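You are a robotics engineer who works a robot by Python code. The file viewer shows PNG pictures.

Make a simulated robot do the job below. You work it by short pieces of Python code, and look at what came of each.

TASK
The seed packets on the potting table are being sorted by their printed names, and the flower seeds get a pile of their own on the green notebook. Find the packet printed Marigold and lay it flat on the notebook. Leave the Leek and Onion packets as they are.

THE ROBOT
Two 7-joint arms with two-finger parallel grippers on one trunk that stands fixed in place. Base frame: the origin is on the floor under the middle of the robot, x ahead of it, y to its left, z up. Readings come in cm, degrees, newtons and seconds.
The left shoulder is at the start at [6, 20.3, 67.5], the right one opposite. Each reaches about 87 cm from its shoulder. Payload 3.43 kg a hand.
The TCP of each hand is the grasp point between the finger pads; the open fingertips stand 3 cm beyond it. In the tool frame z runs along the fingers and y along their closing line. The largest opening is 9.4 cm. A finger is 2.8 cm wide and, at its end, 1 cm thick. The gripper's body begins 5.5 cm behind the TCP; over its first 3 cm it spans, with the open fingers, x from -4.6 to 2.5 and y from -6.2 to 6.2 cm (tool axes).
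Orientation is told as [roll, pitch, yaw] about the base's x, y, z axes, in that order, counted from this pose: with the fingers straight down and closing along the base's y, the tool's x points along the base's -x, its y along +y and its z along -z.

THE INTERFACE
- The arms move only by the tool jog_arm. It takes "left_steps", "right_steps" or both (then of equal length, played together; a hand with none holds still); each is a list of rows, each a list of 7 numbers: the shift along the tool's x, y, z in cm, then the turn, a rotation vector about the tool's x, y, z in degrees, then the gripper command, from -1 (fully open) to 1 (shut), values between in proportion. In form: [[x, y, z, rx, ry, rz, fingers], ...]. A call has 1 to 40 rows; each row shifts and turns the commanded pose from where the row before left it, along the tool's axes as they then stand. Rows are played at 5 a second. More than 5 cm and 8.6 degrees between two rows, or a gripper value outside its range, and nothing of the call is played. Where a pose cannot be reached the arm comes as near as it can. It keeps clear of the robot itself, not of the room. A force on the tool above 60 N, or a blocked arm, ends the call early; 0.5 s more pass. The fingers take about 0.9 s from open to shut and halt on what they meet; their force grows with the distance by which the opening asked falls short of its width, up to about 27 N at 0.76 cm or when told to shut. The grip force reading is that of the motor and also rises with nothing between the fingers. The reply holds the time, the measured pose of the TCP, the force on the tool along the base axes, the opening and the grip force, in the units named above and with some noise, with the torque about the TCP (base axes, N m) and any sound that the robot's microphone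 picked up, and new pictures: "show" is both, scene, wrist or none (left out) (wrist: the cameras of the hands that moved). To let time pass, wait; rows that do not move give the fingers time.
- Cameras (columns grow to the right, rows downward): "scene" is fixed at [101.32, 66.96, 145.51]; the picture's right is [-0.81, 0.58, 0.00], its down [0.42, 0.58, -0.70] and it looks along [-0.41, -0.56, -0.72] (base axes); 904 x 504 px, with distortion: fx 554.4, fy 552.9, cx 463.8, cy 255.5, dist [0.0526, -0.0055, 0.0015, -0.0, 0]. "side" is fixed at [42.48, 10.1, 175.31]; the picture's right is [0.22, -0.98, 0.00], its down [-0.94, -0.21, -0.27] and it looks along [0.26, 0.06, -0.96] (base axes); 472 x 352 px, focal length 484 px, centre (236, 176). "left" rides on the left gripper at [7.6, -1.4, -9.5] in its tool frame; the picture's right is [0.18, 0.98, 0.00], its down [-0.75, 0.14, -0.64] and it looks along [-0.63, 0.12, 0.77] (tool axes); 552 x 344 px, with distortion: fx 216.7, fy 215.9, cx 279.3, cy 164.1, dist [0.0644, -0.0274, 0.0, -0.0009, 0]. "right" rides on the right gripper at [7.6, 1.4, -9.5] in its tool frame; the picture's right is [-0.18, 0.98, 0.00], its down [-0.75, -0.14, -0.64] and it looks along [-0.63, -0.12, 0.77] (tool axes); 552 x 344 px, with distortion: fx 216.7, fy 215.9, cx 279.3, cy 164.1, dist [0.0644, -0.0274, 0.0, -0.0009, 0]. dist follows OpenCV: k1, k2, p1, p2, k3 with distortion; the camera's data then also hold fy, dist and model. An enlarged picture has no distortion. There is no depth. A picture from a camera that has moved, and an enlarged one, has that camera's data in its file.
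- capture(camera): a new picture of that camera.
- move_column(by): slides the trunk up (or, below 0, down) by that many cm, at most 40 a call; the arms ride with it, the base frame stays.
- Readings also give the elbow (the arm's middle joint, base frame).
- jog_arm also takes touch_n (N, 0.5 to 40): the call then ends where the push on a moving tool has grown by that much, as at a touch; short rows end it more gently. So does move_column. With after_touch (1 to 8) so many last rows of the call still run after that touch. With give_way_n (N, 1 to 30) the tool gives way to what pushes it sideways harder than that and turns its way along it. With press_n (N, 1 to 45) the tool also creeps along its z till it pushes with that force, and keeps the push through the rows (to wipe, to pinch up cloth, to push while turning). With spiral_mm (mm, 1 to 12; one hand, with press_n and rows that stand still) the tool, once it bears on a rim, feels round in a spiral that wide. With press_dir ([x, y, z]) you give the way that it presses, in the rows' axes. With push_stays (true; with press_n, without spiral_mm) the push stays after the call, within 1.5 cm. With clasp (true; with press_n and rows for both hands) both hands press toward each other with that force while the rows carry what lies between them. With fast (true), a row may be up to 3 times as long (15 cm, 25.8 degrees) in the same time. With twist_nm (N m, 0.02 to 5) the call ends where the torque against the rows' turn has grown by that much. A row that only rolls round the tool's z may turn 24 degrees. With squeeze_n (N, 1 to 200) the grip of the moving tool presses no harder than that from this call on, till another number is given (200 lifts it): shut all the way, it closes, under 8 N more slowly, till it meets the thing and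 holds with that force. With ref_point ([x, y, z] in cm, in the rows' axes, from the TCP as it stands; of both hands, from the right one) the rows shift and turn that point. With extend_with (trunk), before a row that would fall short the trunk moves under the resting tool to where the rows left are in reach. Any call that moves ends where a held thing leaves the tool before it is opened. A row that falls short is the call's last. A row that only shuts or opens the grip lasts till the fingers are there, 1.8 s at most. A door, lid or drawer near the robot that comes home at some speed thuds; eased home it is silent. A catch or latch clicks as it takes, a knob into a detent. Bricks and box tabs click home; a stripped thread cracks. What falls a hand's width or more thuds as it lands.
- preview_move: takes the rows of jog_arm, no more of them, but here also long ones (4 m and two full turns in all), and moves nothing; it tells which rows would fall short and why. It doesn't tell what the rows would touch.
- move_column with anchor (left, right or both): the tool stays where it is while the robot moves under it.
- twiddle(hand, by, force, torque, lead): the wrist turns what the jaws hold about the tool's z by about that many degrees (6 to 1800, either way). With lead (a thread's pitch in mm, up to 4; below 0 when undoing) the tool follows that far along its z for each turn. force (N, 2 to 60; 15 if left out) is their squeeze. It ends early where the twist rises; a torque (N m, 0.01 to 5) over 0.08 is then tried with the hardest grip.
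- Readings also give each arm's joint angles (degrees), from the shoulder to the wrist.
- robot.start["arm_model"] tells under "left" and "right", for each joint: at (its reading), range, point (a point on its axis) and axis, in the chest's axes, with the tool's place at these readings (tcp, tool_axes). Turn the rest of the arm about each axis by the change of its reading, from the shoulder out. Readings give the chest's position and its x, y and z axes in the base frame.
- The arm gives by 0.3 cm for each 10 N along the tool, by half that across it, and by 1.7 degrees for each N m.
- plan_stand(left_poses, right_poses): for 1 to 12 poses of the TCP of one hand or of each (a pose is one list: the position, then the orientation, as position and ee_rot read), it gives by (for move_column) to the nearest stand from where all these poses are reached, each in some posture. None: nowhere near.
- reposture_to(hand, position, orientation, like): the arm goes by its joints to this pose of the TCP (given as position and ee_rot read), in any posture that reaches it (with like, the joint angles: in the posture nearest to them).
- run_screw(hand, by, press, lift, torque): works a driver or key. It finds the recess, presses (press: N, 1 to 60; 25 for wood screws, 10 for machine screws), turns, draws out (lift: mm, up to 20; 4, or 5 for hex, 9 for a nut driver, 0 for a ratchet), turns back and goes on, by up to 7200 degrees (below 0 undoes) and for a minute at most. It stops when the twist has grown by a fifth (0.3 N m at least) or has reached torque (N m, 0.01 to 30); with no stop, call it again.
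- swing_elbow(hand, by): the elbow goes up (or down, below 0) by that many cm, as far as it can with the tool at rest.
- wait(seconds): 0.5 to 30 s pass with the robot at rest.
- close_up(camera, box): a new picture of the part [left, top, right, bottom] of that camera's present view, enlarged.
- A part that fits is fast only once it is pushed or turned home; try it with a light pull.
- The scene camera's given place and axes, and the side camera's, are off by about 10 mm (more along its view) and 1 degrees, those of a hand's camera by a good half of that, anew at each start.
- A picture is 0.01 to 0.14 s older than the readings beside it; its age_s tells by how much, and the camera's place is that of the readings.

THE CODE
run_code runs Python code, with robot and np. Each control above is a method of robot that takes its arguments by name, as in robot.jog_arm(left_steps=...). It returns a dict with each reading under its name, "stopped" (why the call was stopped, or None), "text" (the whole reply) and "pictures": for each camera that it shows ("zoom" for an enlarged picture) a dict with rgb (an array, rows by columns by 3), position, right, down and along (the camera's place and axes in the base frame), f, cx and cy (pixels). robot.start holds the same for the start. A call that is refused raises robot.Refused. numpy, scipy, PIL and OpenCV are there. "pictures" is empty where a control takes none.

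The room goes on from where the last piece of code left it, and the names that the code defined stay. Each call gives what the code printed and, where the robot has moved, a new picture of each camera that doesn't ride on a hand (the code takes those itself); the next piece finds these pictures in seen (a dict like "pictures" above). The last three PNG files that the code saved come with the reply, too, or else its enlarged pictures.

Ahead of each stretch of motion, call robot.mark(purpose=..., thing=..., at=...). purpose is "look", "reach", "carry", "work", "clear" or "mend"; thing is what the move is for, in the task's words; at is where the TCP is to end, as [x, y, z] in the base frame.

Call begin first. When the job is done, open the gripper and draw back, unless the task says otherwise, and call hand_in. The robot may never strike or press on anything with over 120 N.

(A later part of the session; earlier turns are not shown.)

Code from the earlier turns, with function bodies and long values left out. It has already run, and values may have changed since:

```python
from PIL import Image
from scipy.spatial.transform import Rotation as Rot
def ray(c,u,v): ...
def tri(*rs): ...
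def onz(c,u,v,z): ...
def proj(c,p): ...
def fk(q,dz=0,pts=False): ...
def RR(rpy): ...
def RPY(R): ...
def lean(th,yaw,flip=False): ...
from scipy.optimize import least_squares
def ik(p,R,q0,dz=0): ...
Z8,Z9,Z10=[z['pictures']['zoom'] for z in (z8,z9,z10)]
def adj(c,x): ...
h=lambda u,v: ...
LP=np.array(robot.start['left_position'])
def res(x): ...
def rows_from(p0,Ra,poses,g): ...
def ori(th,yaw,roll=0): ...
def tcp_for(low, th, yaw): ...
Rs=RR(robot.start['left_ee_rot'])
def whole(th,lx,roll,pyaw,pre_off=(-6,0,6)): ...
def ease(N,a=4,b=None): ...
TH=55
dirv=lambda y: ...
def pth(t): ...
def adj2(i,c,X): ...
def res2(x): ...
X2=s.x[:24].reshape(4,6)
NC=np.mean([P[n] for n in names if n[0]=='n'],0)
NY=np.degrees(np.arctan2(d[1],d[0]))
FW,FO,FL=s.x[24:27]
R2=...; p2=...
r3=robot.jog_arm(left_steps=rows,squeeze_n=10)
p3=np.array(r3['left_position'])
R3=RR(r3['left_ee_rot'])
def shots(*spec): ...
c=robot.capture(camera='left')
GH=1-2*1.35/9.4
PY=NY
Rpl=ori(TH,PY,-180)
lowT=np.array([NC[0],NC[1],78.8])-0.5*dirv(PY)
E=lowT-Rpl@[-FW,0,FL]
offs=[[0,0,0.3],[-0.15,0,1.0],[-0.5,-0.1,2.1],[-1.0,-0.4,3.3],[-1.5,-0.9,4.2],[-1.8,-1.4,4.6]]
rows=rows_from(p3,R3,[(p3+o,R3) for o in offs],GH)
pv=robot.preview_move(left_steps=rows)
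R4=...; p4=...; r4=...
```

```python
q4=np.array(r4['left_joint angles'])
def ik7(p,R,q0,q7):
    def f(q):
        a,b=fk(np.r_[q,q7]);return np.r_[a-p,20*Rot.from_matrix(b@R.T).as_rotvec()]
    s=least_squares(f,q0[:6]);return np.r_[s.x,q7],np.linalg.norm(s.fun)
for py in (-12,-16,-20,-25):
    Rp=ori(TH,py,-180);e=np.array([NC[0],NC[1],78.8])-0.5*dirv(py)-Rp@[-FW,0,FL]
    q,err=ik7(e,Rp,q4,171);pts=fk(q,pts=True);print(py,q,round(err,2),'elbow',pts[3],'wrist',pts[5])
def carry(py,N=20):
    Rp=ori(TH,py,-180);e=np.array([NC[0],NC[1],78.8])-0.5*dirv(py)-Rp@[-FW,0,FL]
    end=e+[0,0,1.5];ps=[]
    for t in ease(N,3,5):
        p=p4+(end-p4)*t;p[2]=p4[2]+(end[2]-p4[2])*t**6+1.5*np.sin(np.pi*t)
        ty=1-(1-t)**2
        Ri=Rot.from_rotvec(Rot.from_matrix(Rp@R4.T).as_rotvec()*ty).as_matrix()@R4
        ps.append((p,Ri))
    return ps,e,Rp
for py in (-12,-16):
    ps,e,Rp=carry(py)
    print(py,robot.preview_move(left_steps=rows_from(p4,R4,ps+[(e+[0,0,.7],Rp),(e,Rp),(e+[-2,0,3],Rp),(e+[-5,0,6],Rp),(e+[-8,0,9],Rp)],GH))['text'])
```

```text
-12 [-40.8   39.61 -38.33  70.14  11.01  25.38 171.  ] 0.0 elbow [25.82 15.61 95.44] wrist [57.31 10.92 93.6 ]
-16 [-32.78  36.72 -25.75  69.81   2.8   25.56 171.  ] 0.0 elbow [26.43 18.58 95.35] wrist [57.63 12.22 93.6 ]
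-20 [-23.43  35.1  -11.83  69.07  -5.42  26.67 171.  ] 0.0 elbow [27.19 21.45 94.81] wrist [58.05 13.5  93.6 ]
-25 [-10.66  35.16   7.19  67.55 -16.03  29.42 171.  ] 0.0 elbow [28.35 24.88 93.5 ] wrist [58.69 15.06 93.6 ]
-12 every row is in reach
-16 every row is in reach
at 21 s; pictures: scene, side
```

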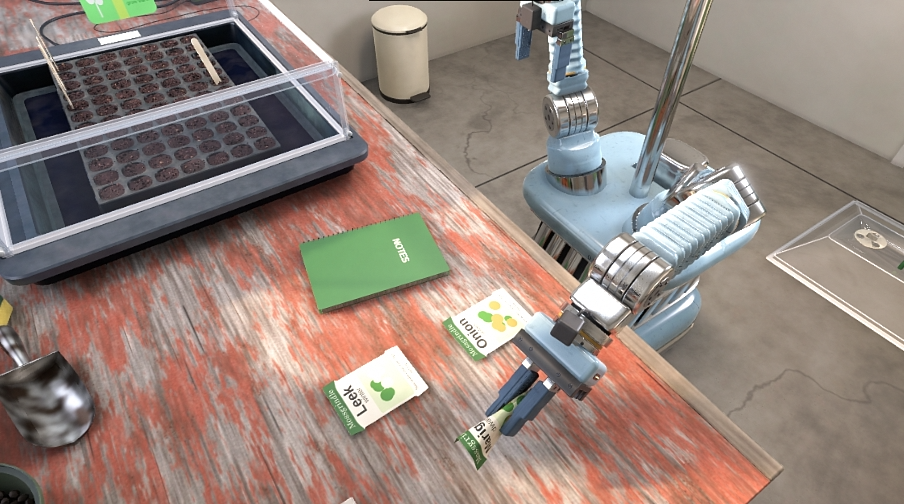

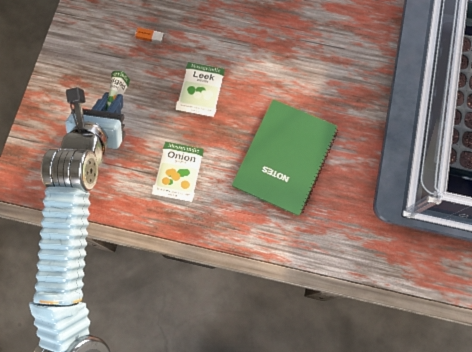

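```python
PY=-15
ps,E,Rpl=carry(PY)
rows=rows_from(p4,R4,ps,GH)
robot.mark(purpose='carry',thing='Marigold packet',at=[float(v) for v in E])
r5=robot.jog_arm(left_steps=rows);print(r5['text'])
p5=np.array(r5['left_position']);R5=RR(r5['left_ee_rot']);print(E,p5,np.degrees(Rot.from_matrix(R5@Rpl.T).as_rotvec()))
o6=shots(('left',[110,10,450,260]),('scene',[270,170,510,320]),('side',[210,85,370,225]))
```

```text
clock: 25.9
left_position: [73.94, 7.6, 83.45]
left_ee_rot: [0.1, 54.7, 165.4]
left_force: [0.4, 0.4, -0.1]
left_wrist_torque: [0.02, 0.0, 0.01]
left_width: 1.46
left_gripper_force: 2.4
left_joint angles: [-34.3, 37.4, -27.9, 66.2, 2.1, 29.0, 173.5]
left_elbow: [26.22, 18.06, 95.26]
right_position: [30.3, -7.86, 94.8]
right_ee_rot: [0.0, 0.1, 0.0]
right_force: [-1.1, -0.4, 0.1]
right_wrist_torque: [-0.04, -0.01, -0.02]
right_width: 9.42
right_gripper_force: 0.0
right_joint angles: [-69.7, 3.9, -21.9, 80.7, -12.7, 110.2, 44.8]
right_elbow: [9.31, -27.39, 101.28]
left joints allow a turn about the tool's z of: [360.0, -30.0]
trunk travel left (down, up): [-23.0, 2.0]
chest position: [0.05, -0.05, 67.48]
chest axes: [[1.0, 0.0, -0.0023], [0.0, 1.0, 0.0001], [0.0023, -0.0001, 1.0]]
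[73.77  7.55 81.85] [73.94  7.6  83.45] [0.02 0.3  0.32]
at 26 s; pictures: scene, side, a.png, b.png, c.png
```

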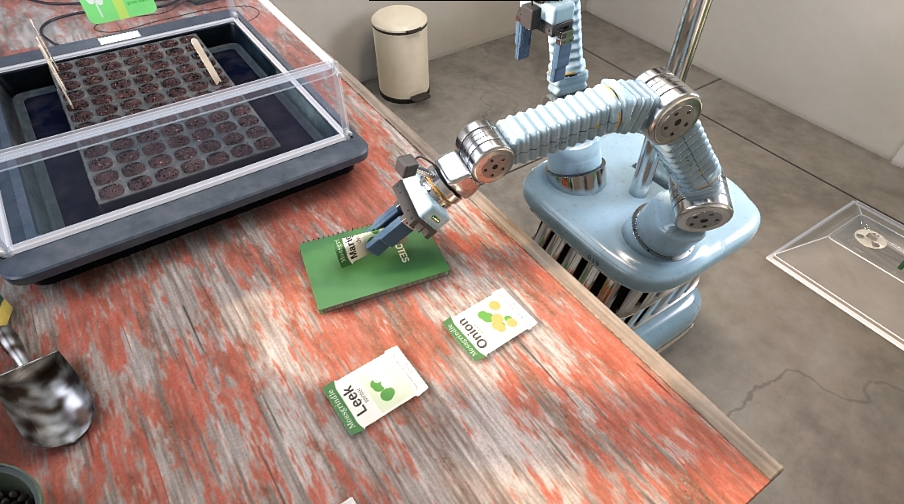

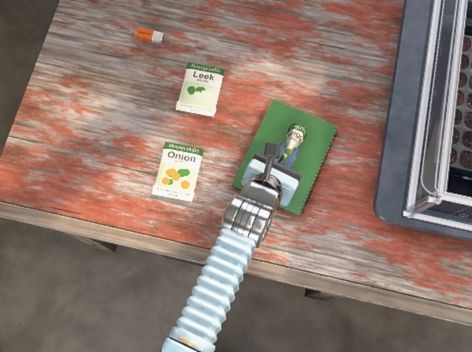

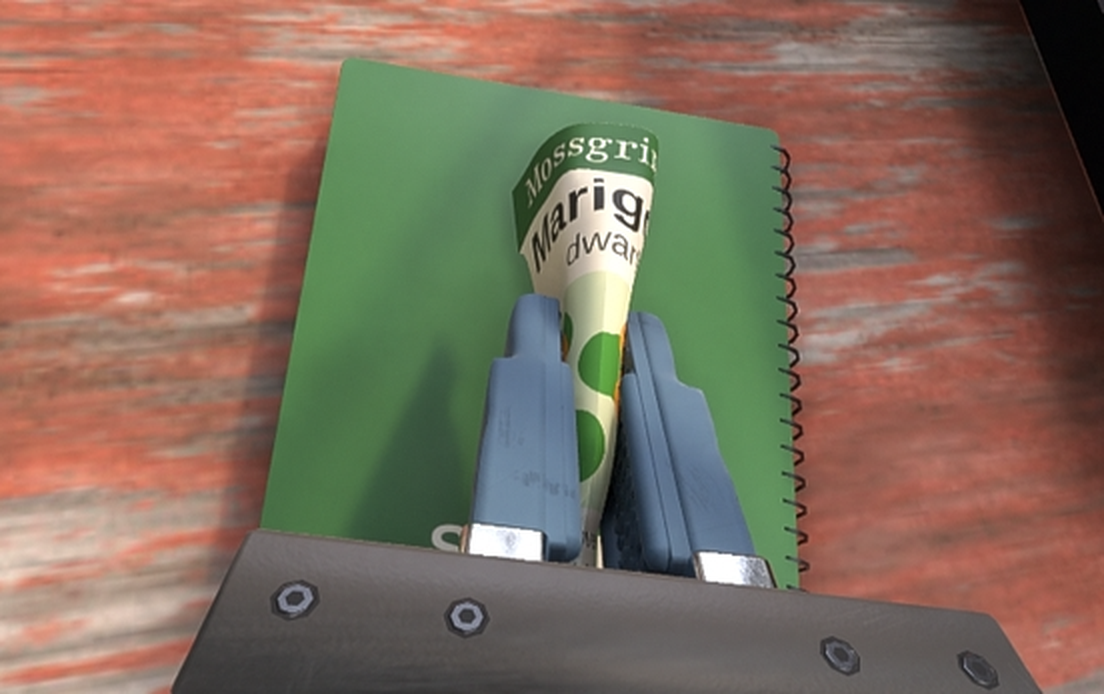

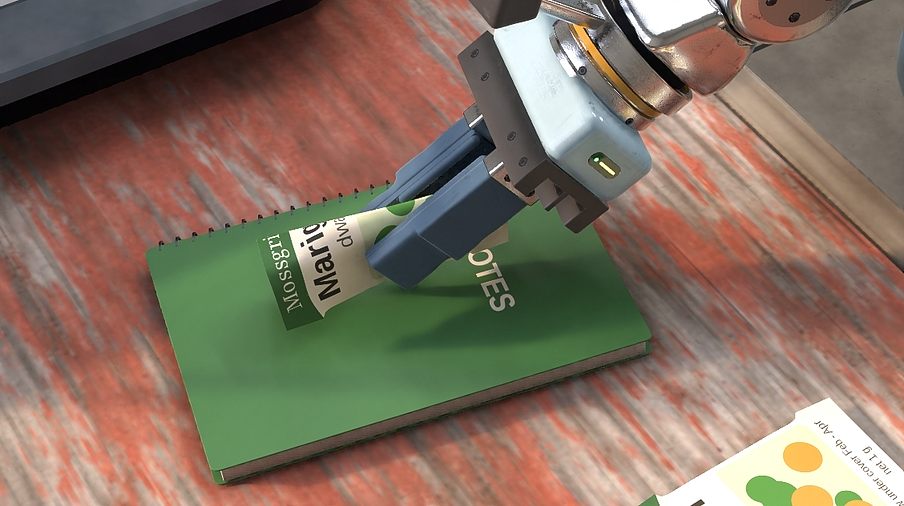

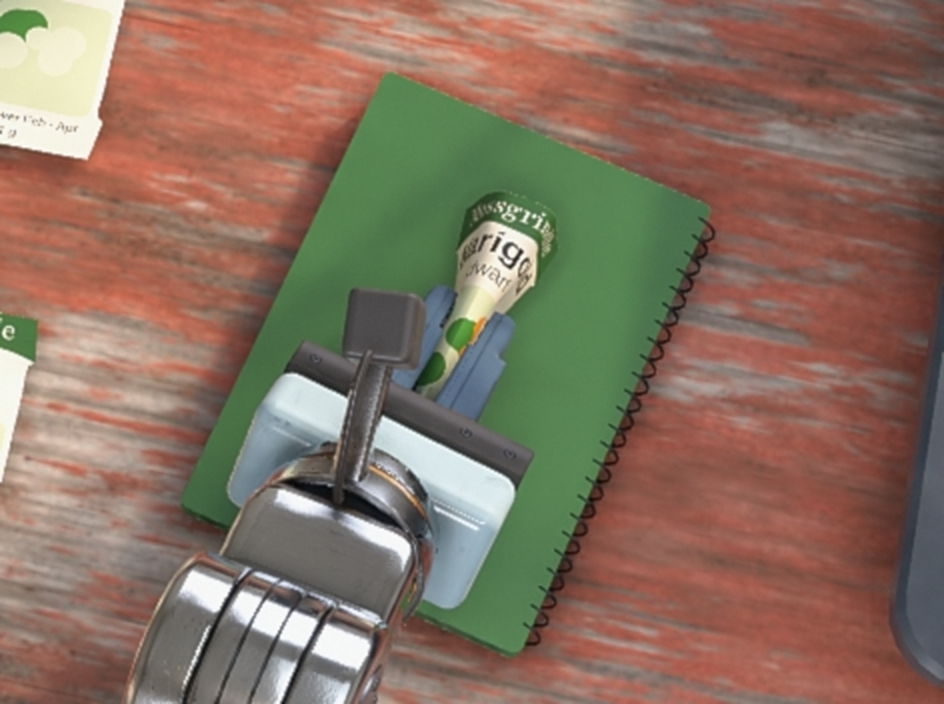

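```python
offs=[np.array([0,0,-0.4]),np.array([0,0,-0.8]),np.array([0,0,-1.1])]
for i in range(11): offs.append(offs[-1]+[0,0,-0.12])
robot.mark(purpose='carry',thing='Marigold packet',at=[float(v) for v in p5+[0,0,-1.6]])
r6=robot.jog_arm(left_steps=rows_from(p5,R5,[(p5+o,R5) for o in offs],GH),touch_n=2);print(r6['text'])
p6=np.array(r6['left_position']);R6=RR(r6['left_ee_rot']);print('low',p6+R6@[-FW,0,FL],r6['stopped'])
if 'touch' in r6['text'] and 81.3<p6[2]<82.6 and r6['left_force'][2]<6:
    robot.mark(purpose='clear',thing='Marigold packet',at=[float(v) for v in p6])
    r7=robot.jog_arm(left_steps=[[0,0,0,0,0,0,float(g)] for g in np.linspace(GH,-1,13)[1:]]);print(r7['text'])
o7=shots(('left',[110,10,450,260]),('scene',[270,170,510,320]),('side',[210,85,370,225]))
```

```text
clock: 27.8
left_position: [73.82, 7.65, 82.19]
left_ee_rot: [0.1, 54.7, 165.3]
left_force: [0.9, -0.3, 0.0]
left_wrist_torque: [-0.01, -0.02, -0.03]
left_width: 1.46
left_gripper_force: 1.8
left_joint angles: [-38.9, 38.8, -36.5, 69.0, 14.1, 27.0, 165.4]
left_elbow: [25.89, 16.35, 95.62]
right_position: [30.29, -7.86, 94.79]
right_ee_rot: [0.0, 0.1, 0.0]
right_force: [0.2, -0.1, 0.5]
right_wrist_torque: [-0.01, -0.01, 0.01]
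right_width: 9.42
right_gripper_force: 0.1
right_joint angles: [-69.7, 3.9, -21.9, 80.8, -12.7, 110.1, 44.8]
right_elbow: [9.31, -27.39, 101.28]
left joints allow a turn about the tool's z of: [360.0, -30.0]
trunk travel left (down, up): [-23.1, 1.9]
chest position: [0.05, -0.05, 67.53]
chest axes: [[1.0, 0.0, -0.0022], [0.0, 1.0, 0.0002], [0.0022, -0.0002, 1.0]]
stopped in row 7 (left hand): the force on the tool changed by as much as was asked; the commanded pose now lies on the row's line, as far along as the tool got
low [75.72  7.14 79.13] stopped in row 7 (left hand): the force on the tool changed by as much as was asked; the commanded pose now lies on the row's line, as far along as the tool got
at 28 s; pictures: scene, side, a.png, b.png, c.png
```

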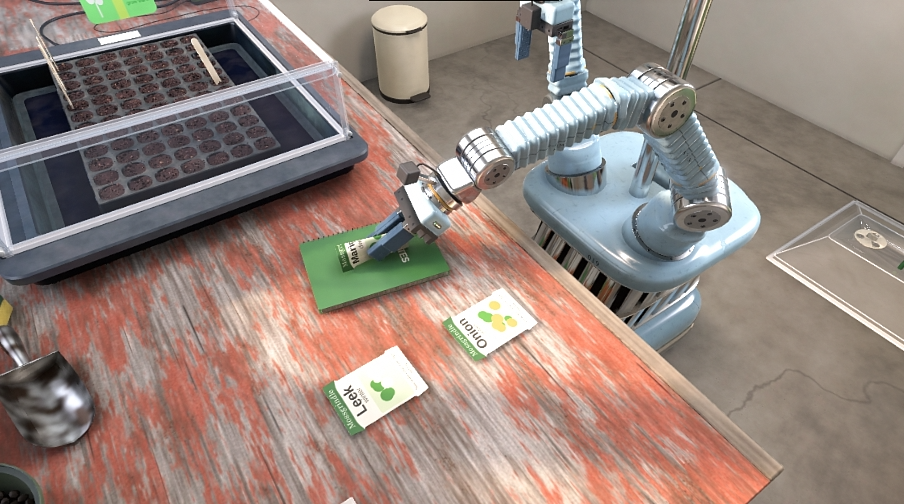

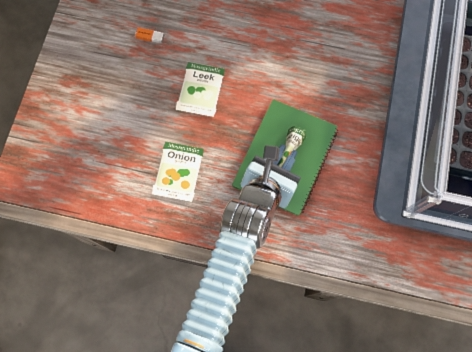

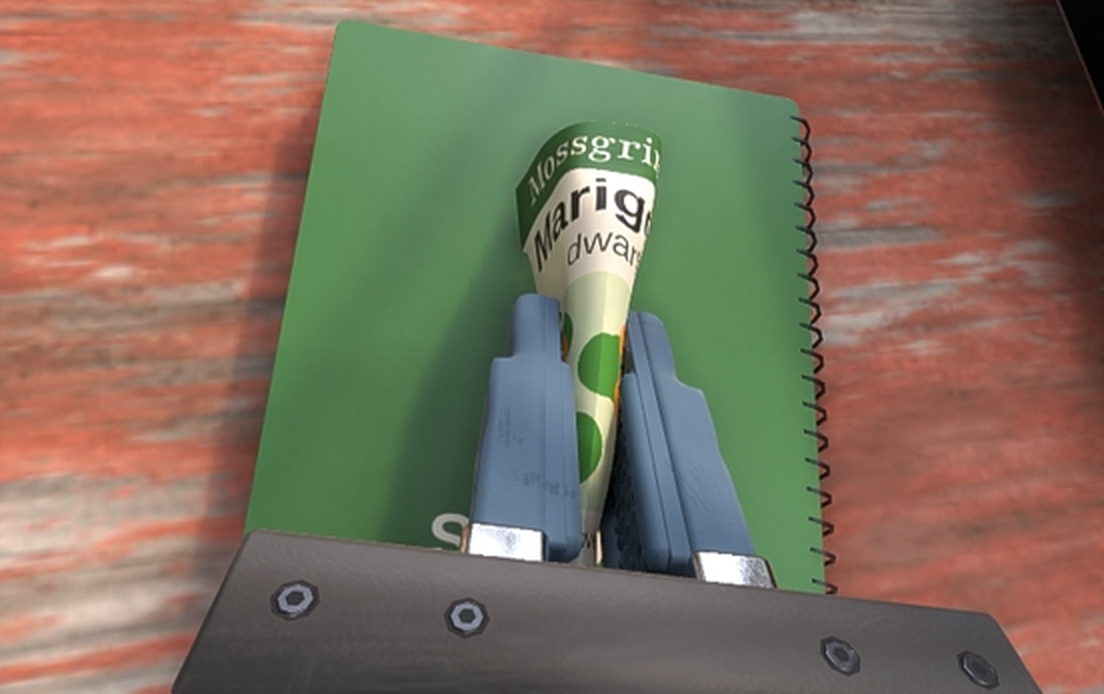

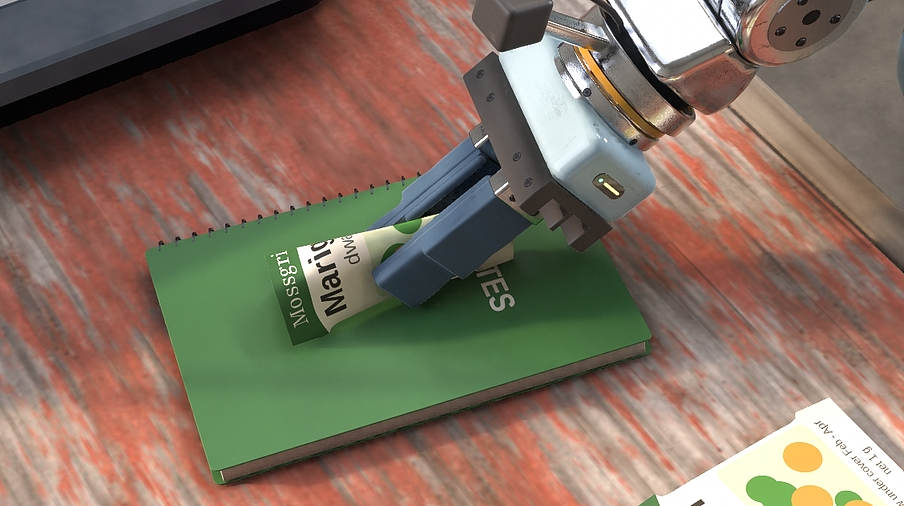

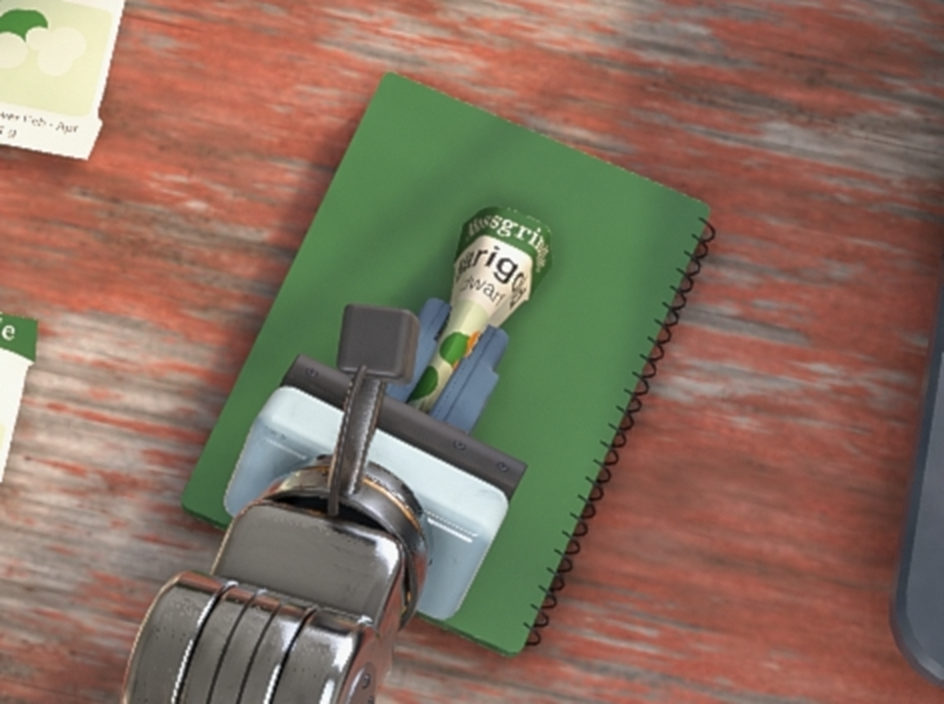

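```python
robot.mark(purpose='clear',thing='Marigold packet',at=[float(v) for v in p6])
r7=robot.jog_arm(left_steps=[[0,0,0,0,0,0,float(g)] for g in np.linspace(GH,-1,11)[1:]]);print(r7['text'])
p7=np.array(r7['left_position']);R7=RR(r7['left_ee_rot'])
o7=shots(('left',[110,10,450,260]),('scene',[270,170,510,320]),('side',[210,85,370,225]))
```

```text
clock: 30.2
left_position: [73.83, 7.66, 82.19]
left_ee_rot: [0.0, 54.8, 165.2]
left_force: [0.0, 0.6, 0.8]
left_mean force: [-0.29, -0.02, 0.29]
left_wrist_torque: [-0.01, -0.01, -0.06]
left_width: 9.41
left_gripper_force: 0.1
left_joint angles: [-38.5, 38.7, -35.9, 69.0, 14.3, 26.9, 164.7]
left_elbow: [25.96, 16.45, 95.57]
right_position: [30.3, -7.86, 94.79]
right_ee_rot: [0.0, 0.1, 0.0]
right_force: [-1.0, 0.5, -0.2]
right_mean force: [0.05, -0.02, 0.06]
right_wrist_torque: [0.0, -0.01, -0.02]
right_width: 9.42
right_gripper_force: 0.0
right_joint angles: [-69.7, 3.9, -21.9, 80.9, -12.7, 110.1, 44.8]
right_elbow: [9.26, -27.68, 101.3]
left joints allow a turn about the tool's z of: [360.0, -30.0]
trunk travel left (down, up): [-23.1, 1.9]
chest position: [0.05, -0.05, 67.53]
chest axes: [[1.0, 0.0, -0.0022], [0.0, 1.0, 0.0002], [0.0022, -0.0002, 1.0]]
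at 31 s; pictures: scene, side, a.png, b.png, c.png
```

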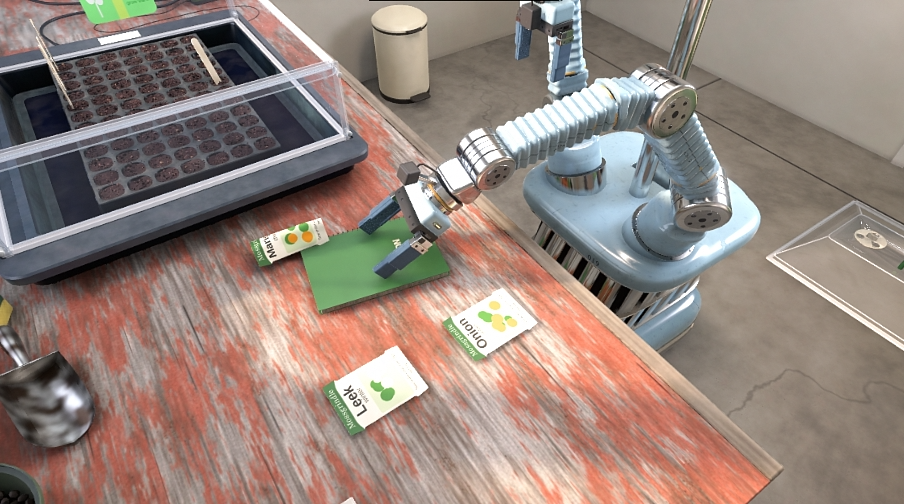

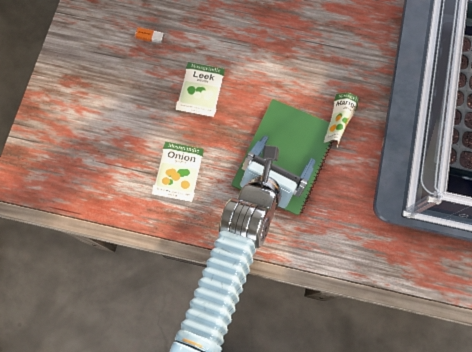

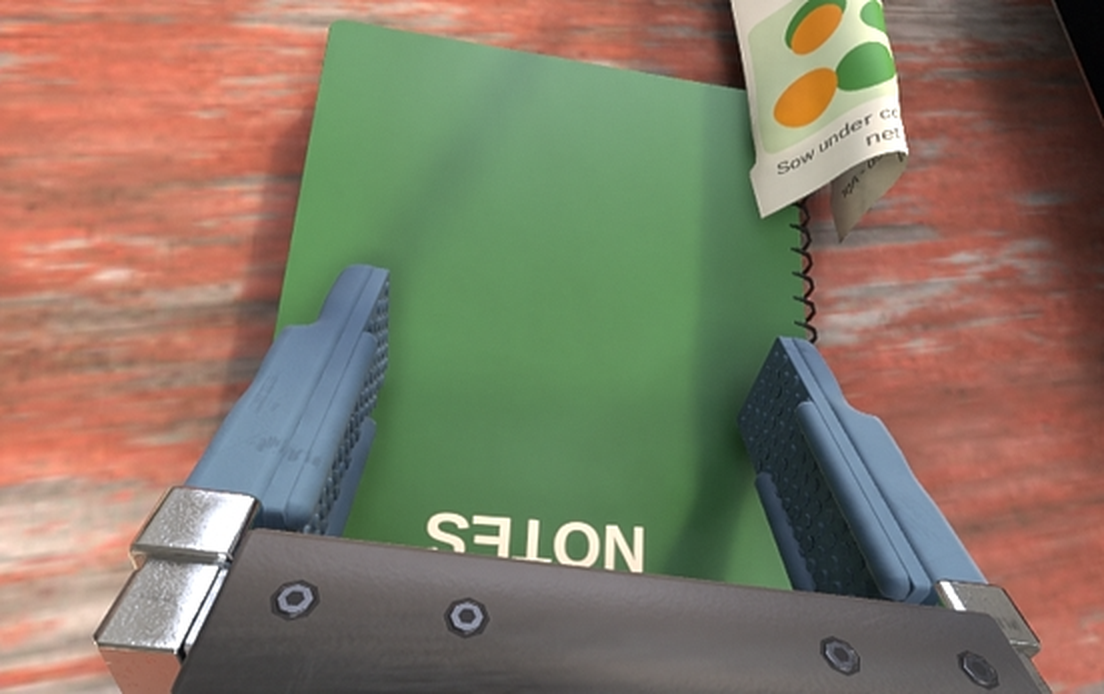

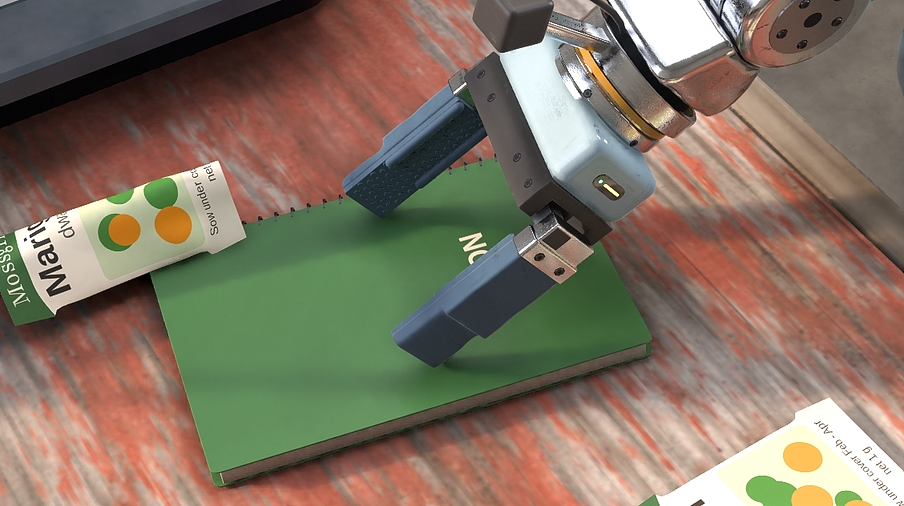

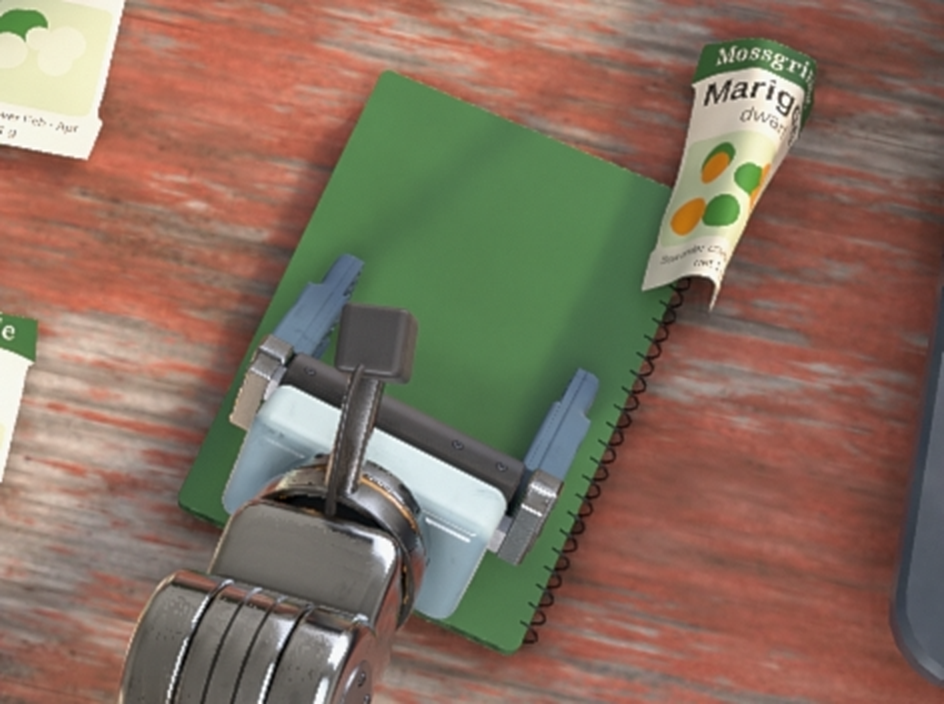

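```python
import time
time.sleep(2)
o8=shots(('left',[270,0,450,113]),('scene',[235,200,365,280]),('side',[300,85,385,155]))
```

```text
at 31 s; pictures: a.png, b.png, c.png
```

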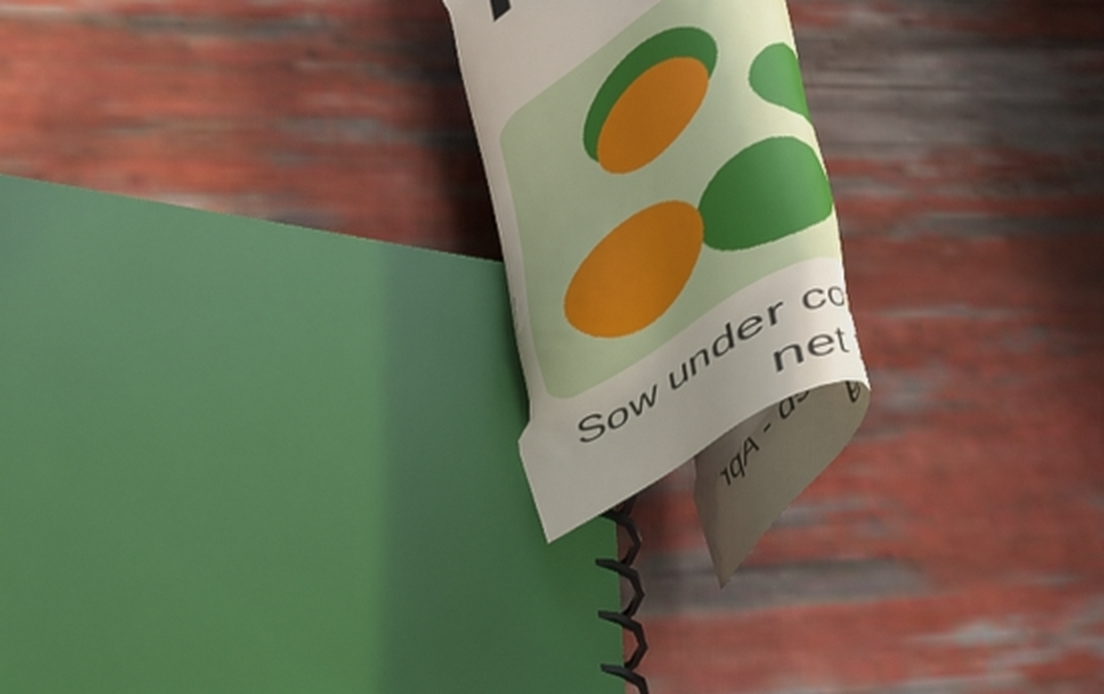

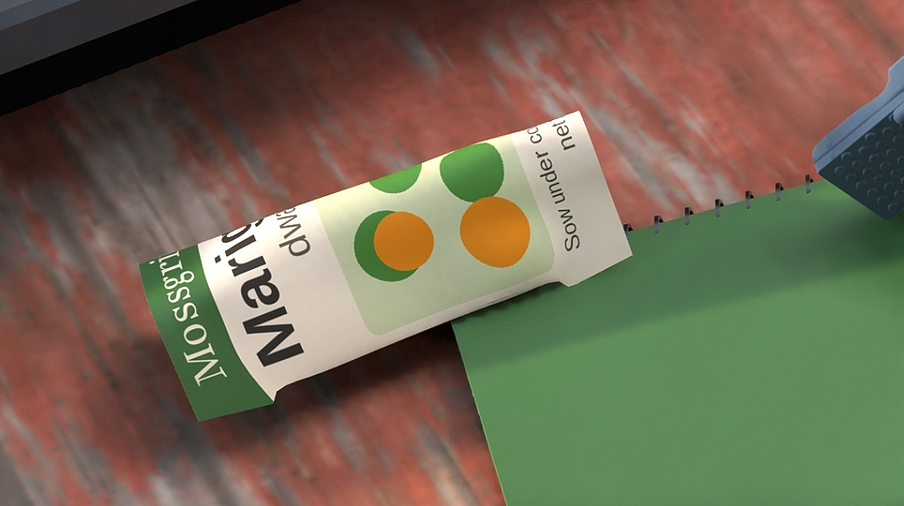

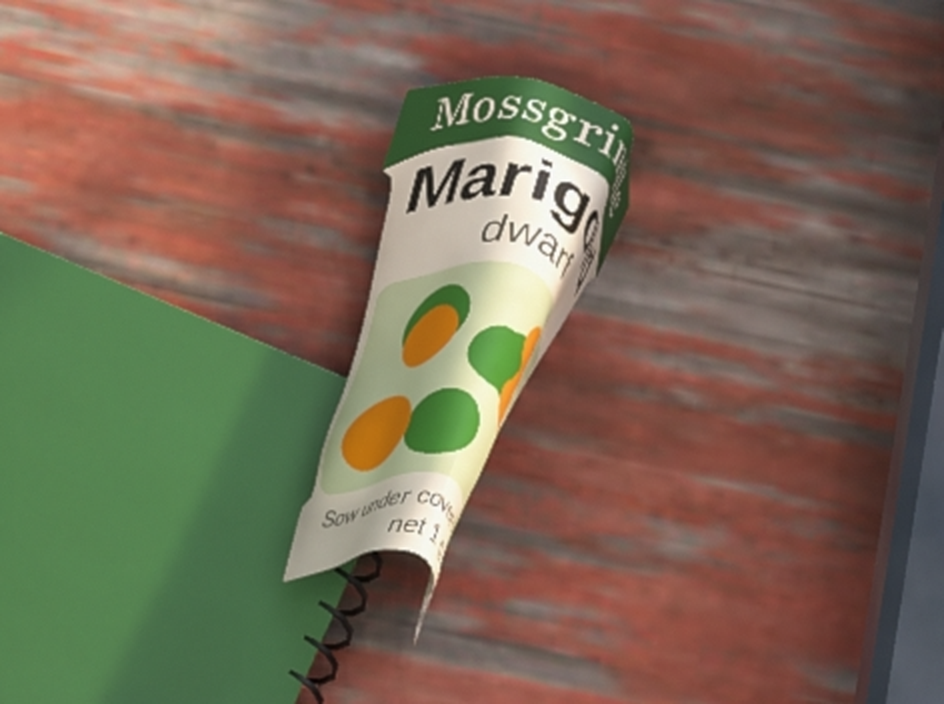

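```python
cL,cS,cT=adj2(2,o8[0],X2),adj2(0,o8[1],X2),adj2(1,o8[2],X2)
print('BL',tri(ray(cL,*h(549,543)),ray(cS,633,255),ray(cT,*h(283,581))))
print('BL notch',tri(ray(cL,*h(519,440)),ray(cS,569,286),ray(cT,*h(301,508))))
print('BR',tri(ray(cL,*h(722,589)),ray(cT,*h(413,647))))
print('ridge near',tri(ray(cL,*h(858,381)),ray(cS,579,111),ray(cT,*h(428,555))))
print('TL',tri(ray(cS,199,421),ray(cT,*h(406,89))))
print('TL notch',tri(ray(cS,273,402),ray(cT,*h(384,168))))
print('orange',tri(ray(cL,*h(634,270)),ray(cS,495,232),ray(cT,*h(376,433))))
print('green',tri(ray(cL,*h(772,190)),ray(cS,470,169),ray(cT,*h(444,418))))
print('or2',tri(ray(cL,*h(654,115)),ray(cS,404,241),ray(cT,*h(430,335))))
print('i dot',tri(ray(cS,211,259),ray(cT,*h(547,152))))
print('TR',onz(cT,*h(626,212),78),onz(cT,*h(599,270),78))
w=robot.wait(seconds=4)
o9=shots(('left',[270,0,450,113]),('scene',[235,200,365,280]),('side',[300,85,385,155]))
```

```text
BL (array([80.5 , -0.19, 79.13]), [np.float64(0.10682253836825446), np.float64(0.032831719347093294), np.float64(0.08334122822114033)])
BL notch (array([82.29, -0.31, 78.9 ]), [np.float64(0.11914523758168957), np.float64(0.026562611397360738), np.float64(0.10365053180375698)])
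BR (array([79.99, -3.21, 78.38]), [np.float64(0.09702653572387918), np.float64(0.09702653572388098)])
ridge near (array([80.38, -2.5 , 82.42]), [np.float64(0.19084571303704975), np.float64(0.0966231139300527), np.float64(0.13363603359282897)])
TL (array([92.  , -0.93, 79.17]), [np.float64(0.02932556618991806), np.float64(0.02932556618996251)])
TL notch (array([90.2, -0.8, 78.9]), [np.float64(0.007002400258682202), np.float64(0.007002400258661133)])
orange (array([83.51, -1.34, 80.74]), [np.float64(0.11271071953108171), np.float64(0.02669714649254403), np.float64(0.1074304396347748)])
green (array([83.47, -2.43, 82.11]), [np.float64(0.10665063871010334), np.float64(0.04330413415482447), np.float64(0.08300687930843768)])
or2 (array([85.67, -2.  , 81.11]), [np.float64(0.09781933916842407), np.float64(0.021960937266671487), np.float64(0.08597598272668816)])
i dot (array([90.01, -3.73, 81.51]), [np.float64(0.008705225844167835), np.float64(0.008705225844192956)])
TR [90.77 -6.13 78.  ] [89.31 -5.77 78.  ]
at 35 s; pictures: scene, side, a.png, b.png, c.png
```

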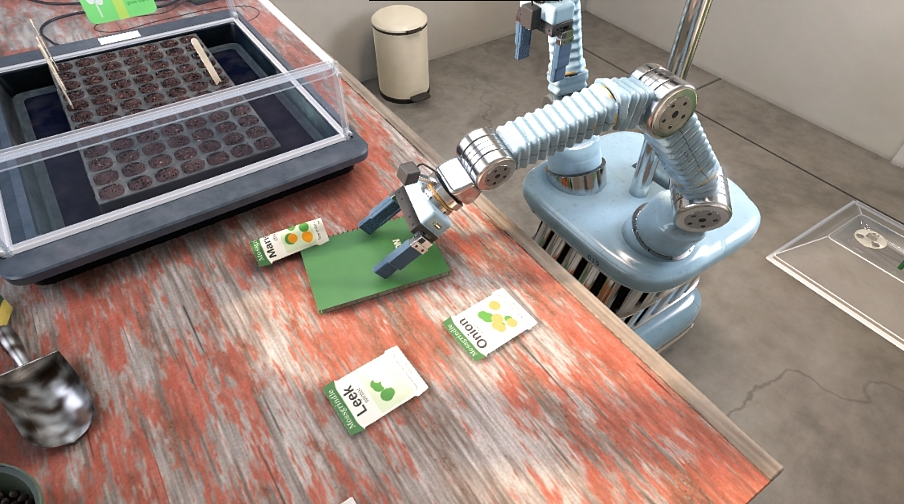

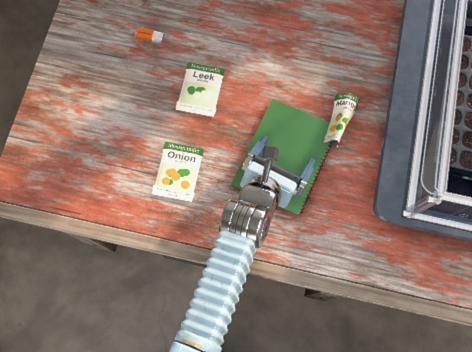

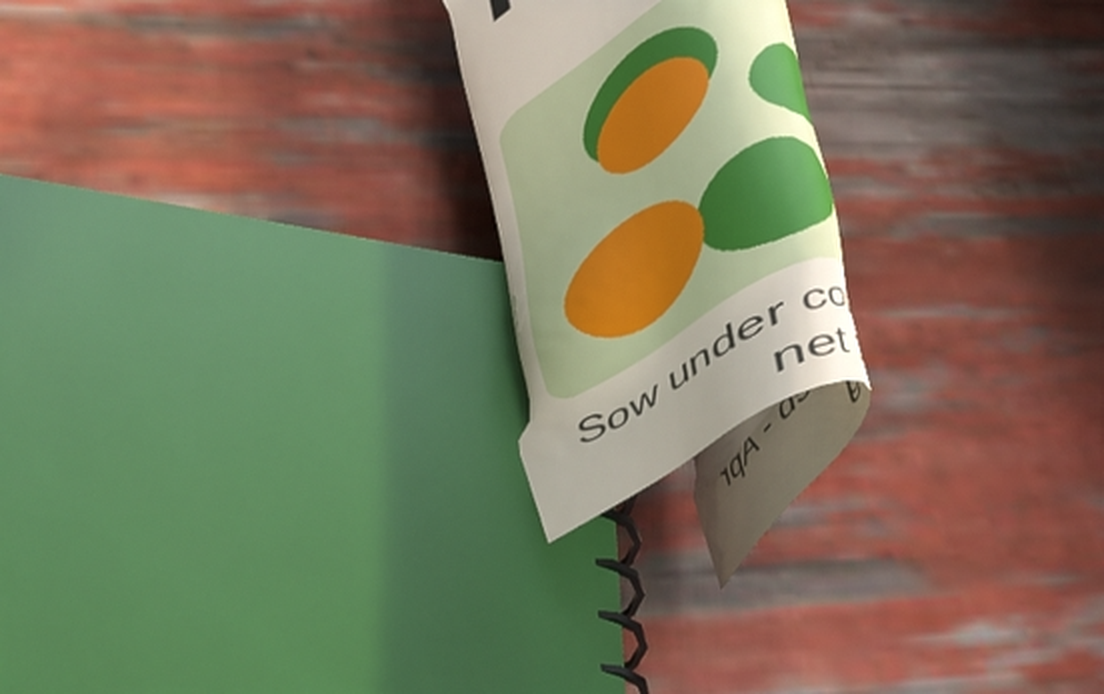

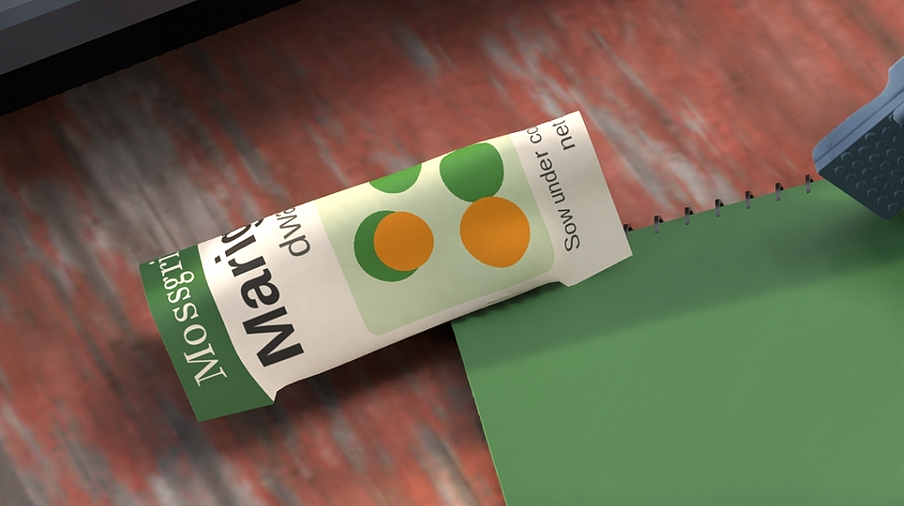

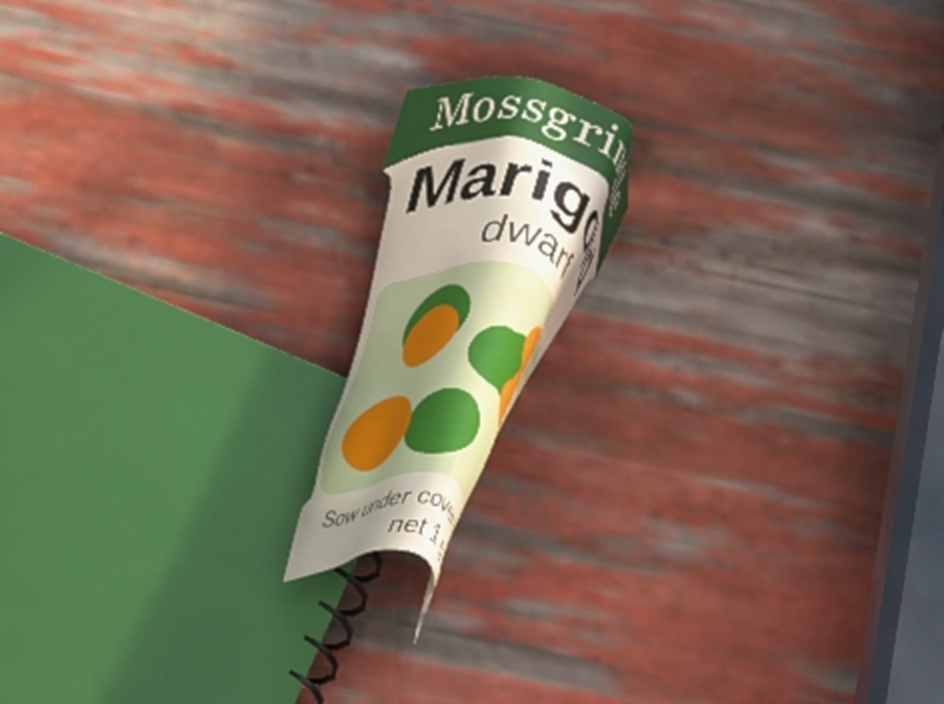

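```python
c8=adj2(0,Z8,X2)
for uv in [(517,232),(578,261),(532,152),(597,181),(555,257)]:
    o,d=ray(c8,*uv);q=o+d*(LP[0]+4.6-o[0])/d[0];print(uv,Rs.T@(q-LP))
def ori2(th,yaw,bank): return Rot.from_rotvec(dirv(yaw)*np.radians(bank)).as_matrix()@ori(th,yaw,-180)
LOWT=np.array([-FW,0,FL])
def slerp(Ra,Rb,t): return Rot.from_rotvec(Rot.from_matrix(Rb@Ra.T).as_rotvec()*t).as_matrix()@Ra
def bez(Ps,t):
    Ps=[np.array(p,float) for p in Ps]
    while len(Ps)>1: Ps=[a+(b-a)*t for a,b in zip(Ps[:-1],Ps[1:])]
    return Ps[0]
gw=lambda w:float(1-2*w/9.4)
low7=p7+R7@LOWT
for th,lx in ((60,83.2),(62,83.2),(64,83.2),(64,83.8),(66,83.8)):
    Rg=ori2(th,-9.5,10);lg=np.array([lx,-2.4-(lx-83.2)*0.16,79.75])
    ps=[];gs=[]
    for t in ease(16,2,4):
        lo=bez([low7,low7+[-0.5,-1,3.5],lg-11*dirv(-9.5)+[0,-1.5,2],lg-6*dirv(-9.5)+[0,0,1.0],lg],t)
        Ri=slerp(R7,Rg,min(1,t/0.7));ps.append((lo-Ri@LOWT,Ri));gs.append(gw(9.4-2.9*min(1,t/0.6)))
    rows=rows_from(p7,R7,ps,gs)
    pg=ps[-1][0];wr=pg-20.5*Rg[:,2]
    print(th,lx,pg,np.linalg.norm(wr-[6,20.3,67.6]),'box',min((p+R@[-4.6,y,-5.5])[2] for p,R in ps for y in (-2.2,2.2)),robot.preview_move(left_steps=rows)['text'])
for p,R in ps: print(p+R@LOWT)
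```

```text
(517, 232) [-4.59 -1.25 -5.84]
(578, 261) [-4.59  2.   -5.99]
(532, 152) [-4.58 -1.47 -9.17]
(597, 181) [-4.58  1.89 -9.32]
(555, 257) [-4.59  0.88 -5.67]
60 83.2 [80.9  -2.52 82.57] 66.00857204046814 box 80.97114693323077 every row is in reach
62 83.2 [80.81 -2.49 82.49] 65.32004817674543 box 80.6502847333458 every row is in reach
64 83.2 [80.72 -2.46 82.41] 64.65178233020326 box 80.3278602353682 every row is in reach
64 83.8 [81.32 -2.56 82.41] 65.20620243220348 box 80.3278602353682 every row is in reach
66 83.8 [81.23 -2.53 82.32] 64.56149834604798 box 80.00426626388308 every row is in reach
[75.68  7.02 79.48]
[75.54  6.62 80.07]
[75.3   5.72 80.73]
[75.11  4.62 81.16]
[75.02  3.42 81.41]
[75.1   2.23 81.51]
[75.38  1.14 81.48]
[75.9   0.18 81.36]
[76.66 -0.61 81.17]
[77.67 -1.22 80.93]
[78.92 -1.67 80.66]
[80.38 -1.98 80.36]
[81.68 -2.18 80.12]
[82.72 -2.33 79.93]
[83.44 -2.44 79.81]
[83.8  -2.5  79.75]
at 35 s; pictures: scene, side
```

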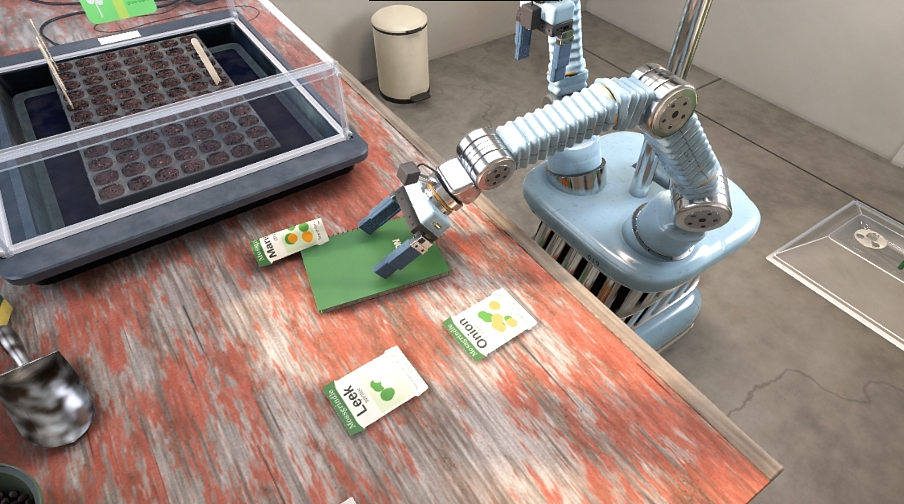

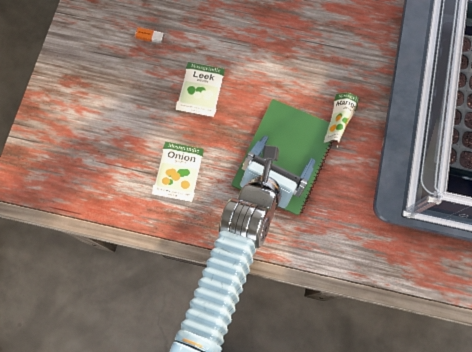

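```python
th,lx=63,83.6
Rg=ori2(th,-9.5,10);lg=np.array([lx,-2.46,79.75])
ps=[];gs=[]
for t in ease(16,2,4):
    lo=bez([low7,low7+[-0.5,-1,3.5],lg-11*dirv(-9.5)+[0,-1.5,2],lg-6*dirv(-9.5)+[0,0,1.0],lg],t)
    Ri=slerp(R7,Rg,min(1,t/0.7));ps.append((lo-Ri@LOWT,Ri));gs.append(gw(9.4-3.0*min(1,t/0.6)))
rows=rows_from(p7,R7,ps,gs)
pv=robot.preview_move(left_steps=rows);print(pv['text'])
if 'every row is in reach' in pv['text']:
    robot.mark(purpose='mend',thing='Marigold packet',at=[float(v) for v in ps[-1][0]])
    r8=robot.jog_arm(left_steps=rows);print(r8['text'])
    p8=np.array(r8['left_position']);R8=RR(r8['left_ee_rot']);print('low',p8+R8@LOWT)
    o10=shots(('left',[150,20,430,230]),('scene',[225,170,425,290]),('side',[290,85,390,170]))
```

```text
every row is in reach
clock: 38.7
left_position: [81.26, -2.72, 82.59]
left_ee_rot: [-21.2, 61.5, 151.6]
left_force: [0.3, 0.6, 0.5]
left_wrist_torque: [-0.02, 0.0, 0.03]
left_width: 6.39
left_gripper_force: 0.0
left_joint angles: [-42.4, 71.2, -73.8, 33.1, 42.1, 36.8, 173.5]
left_elbow: [32.73, 5.39, 83.99]
right_position: [30.29, -7.91, 94.8]
right_ee_rot: [0.1, 0.1, 0.0]
right_force: [-0.4, 0.1, 0.4]
right_wrist_torque: [0.02, -0.03, -0.02]
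right_width: 9.42
right_gripper_force: 0.0
right_joint angles: [-69.7, 3.9, -21.8, 80.8, -12.7, 110.1, 44.9]
right_elbow: [9.26, -27.68, 101.3]
left joints allow a turn about the tool's z of: [360.0, 0.0]
trunk travel left (down, up): [-23.1, 1.9]
chest position: [0.12, 0.05, 67.46]
chest axes: [[1.0, 0.0, -0.0024], [0.0, 1.0, 0.0008], [0.0024, -0.0008, 1.0]]
low [83.7  -2.65 79.9 ]
at 39 s; pictures: scene, side, a.png, b.png, c.png
```

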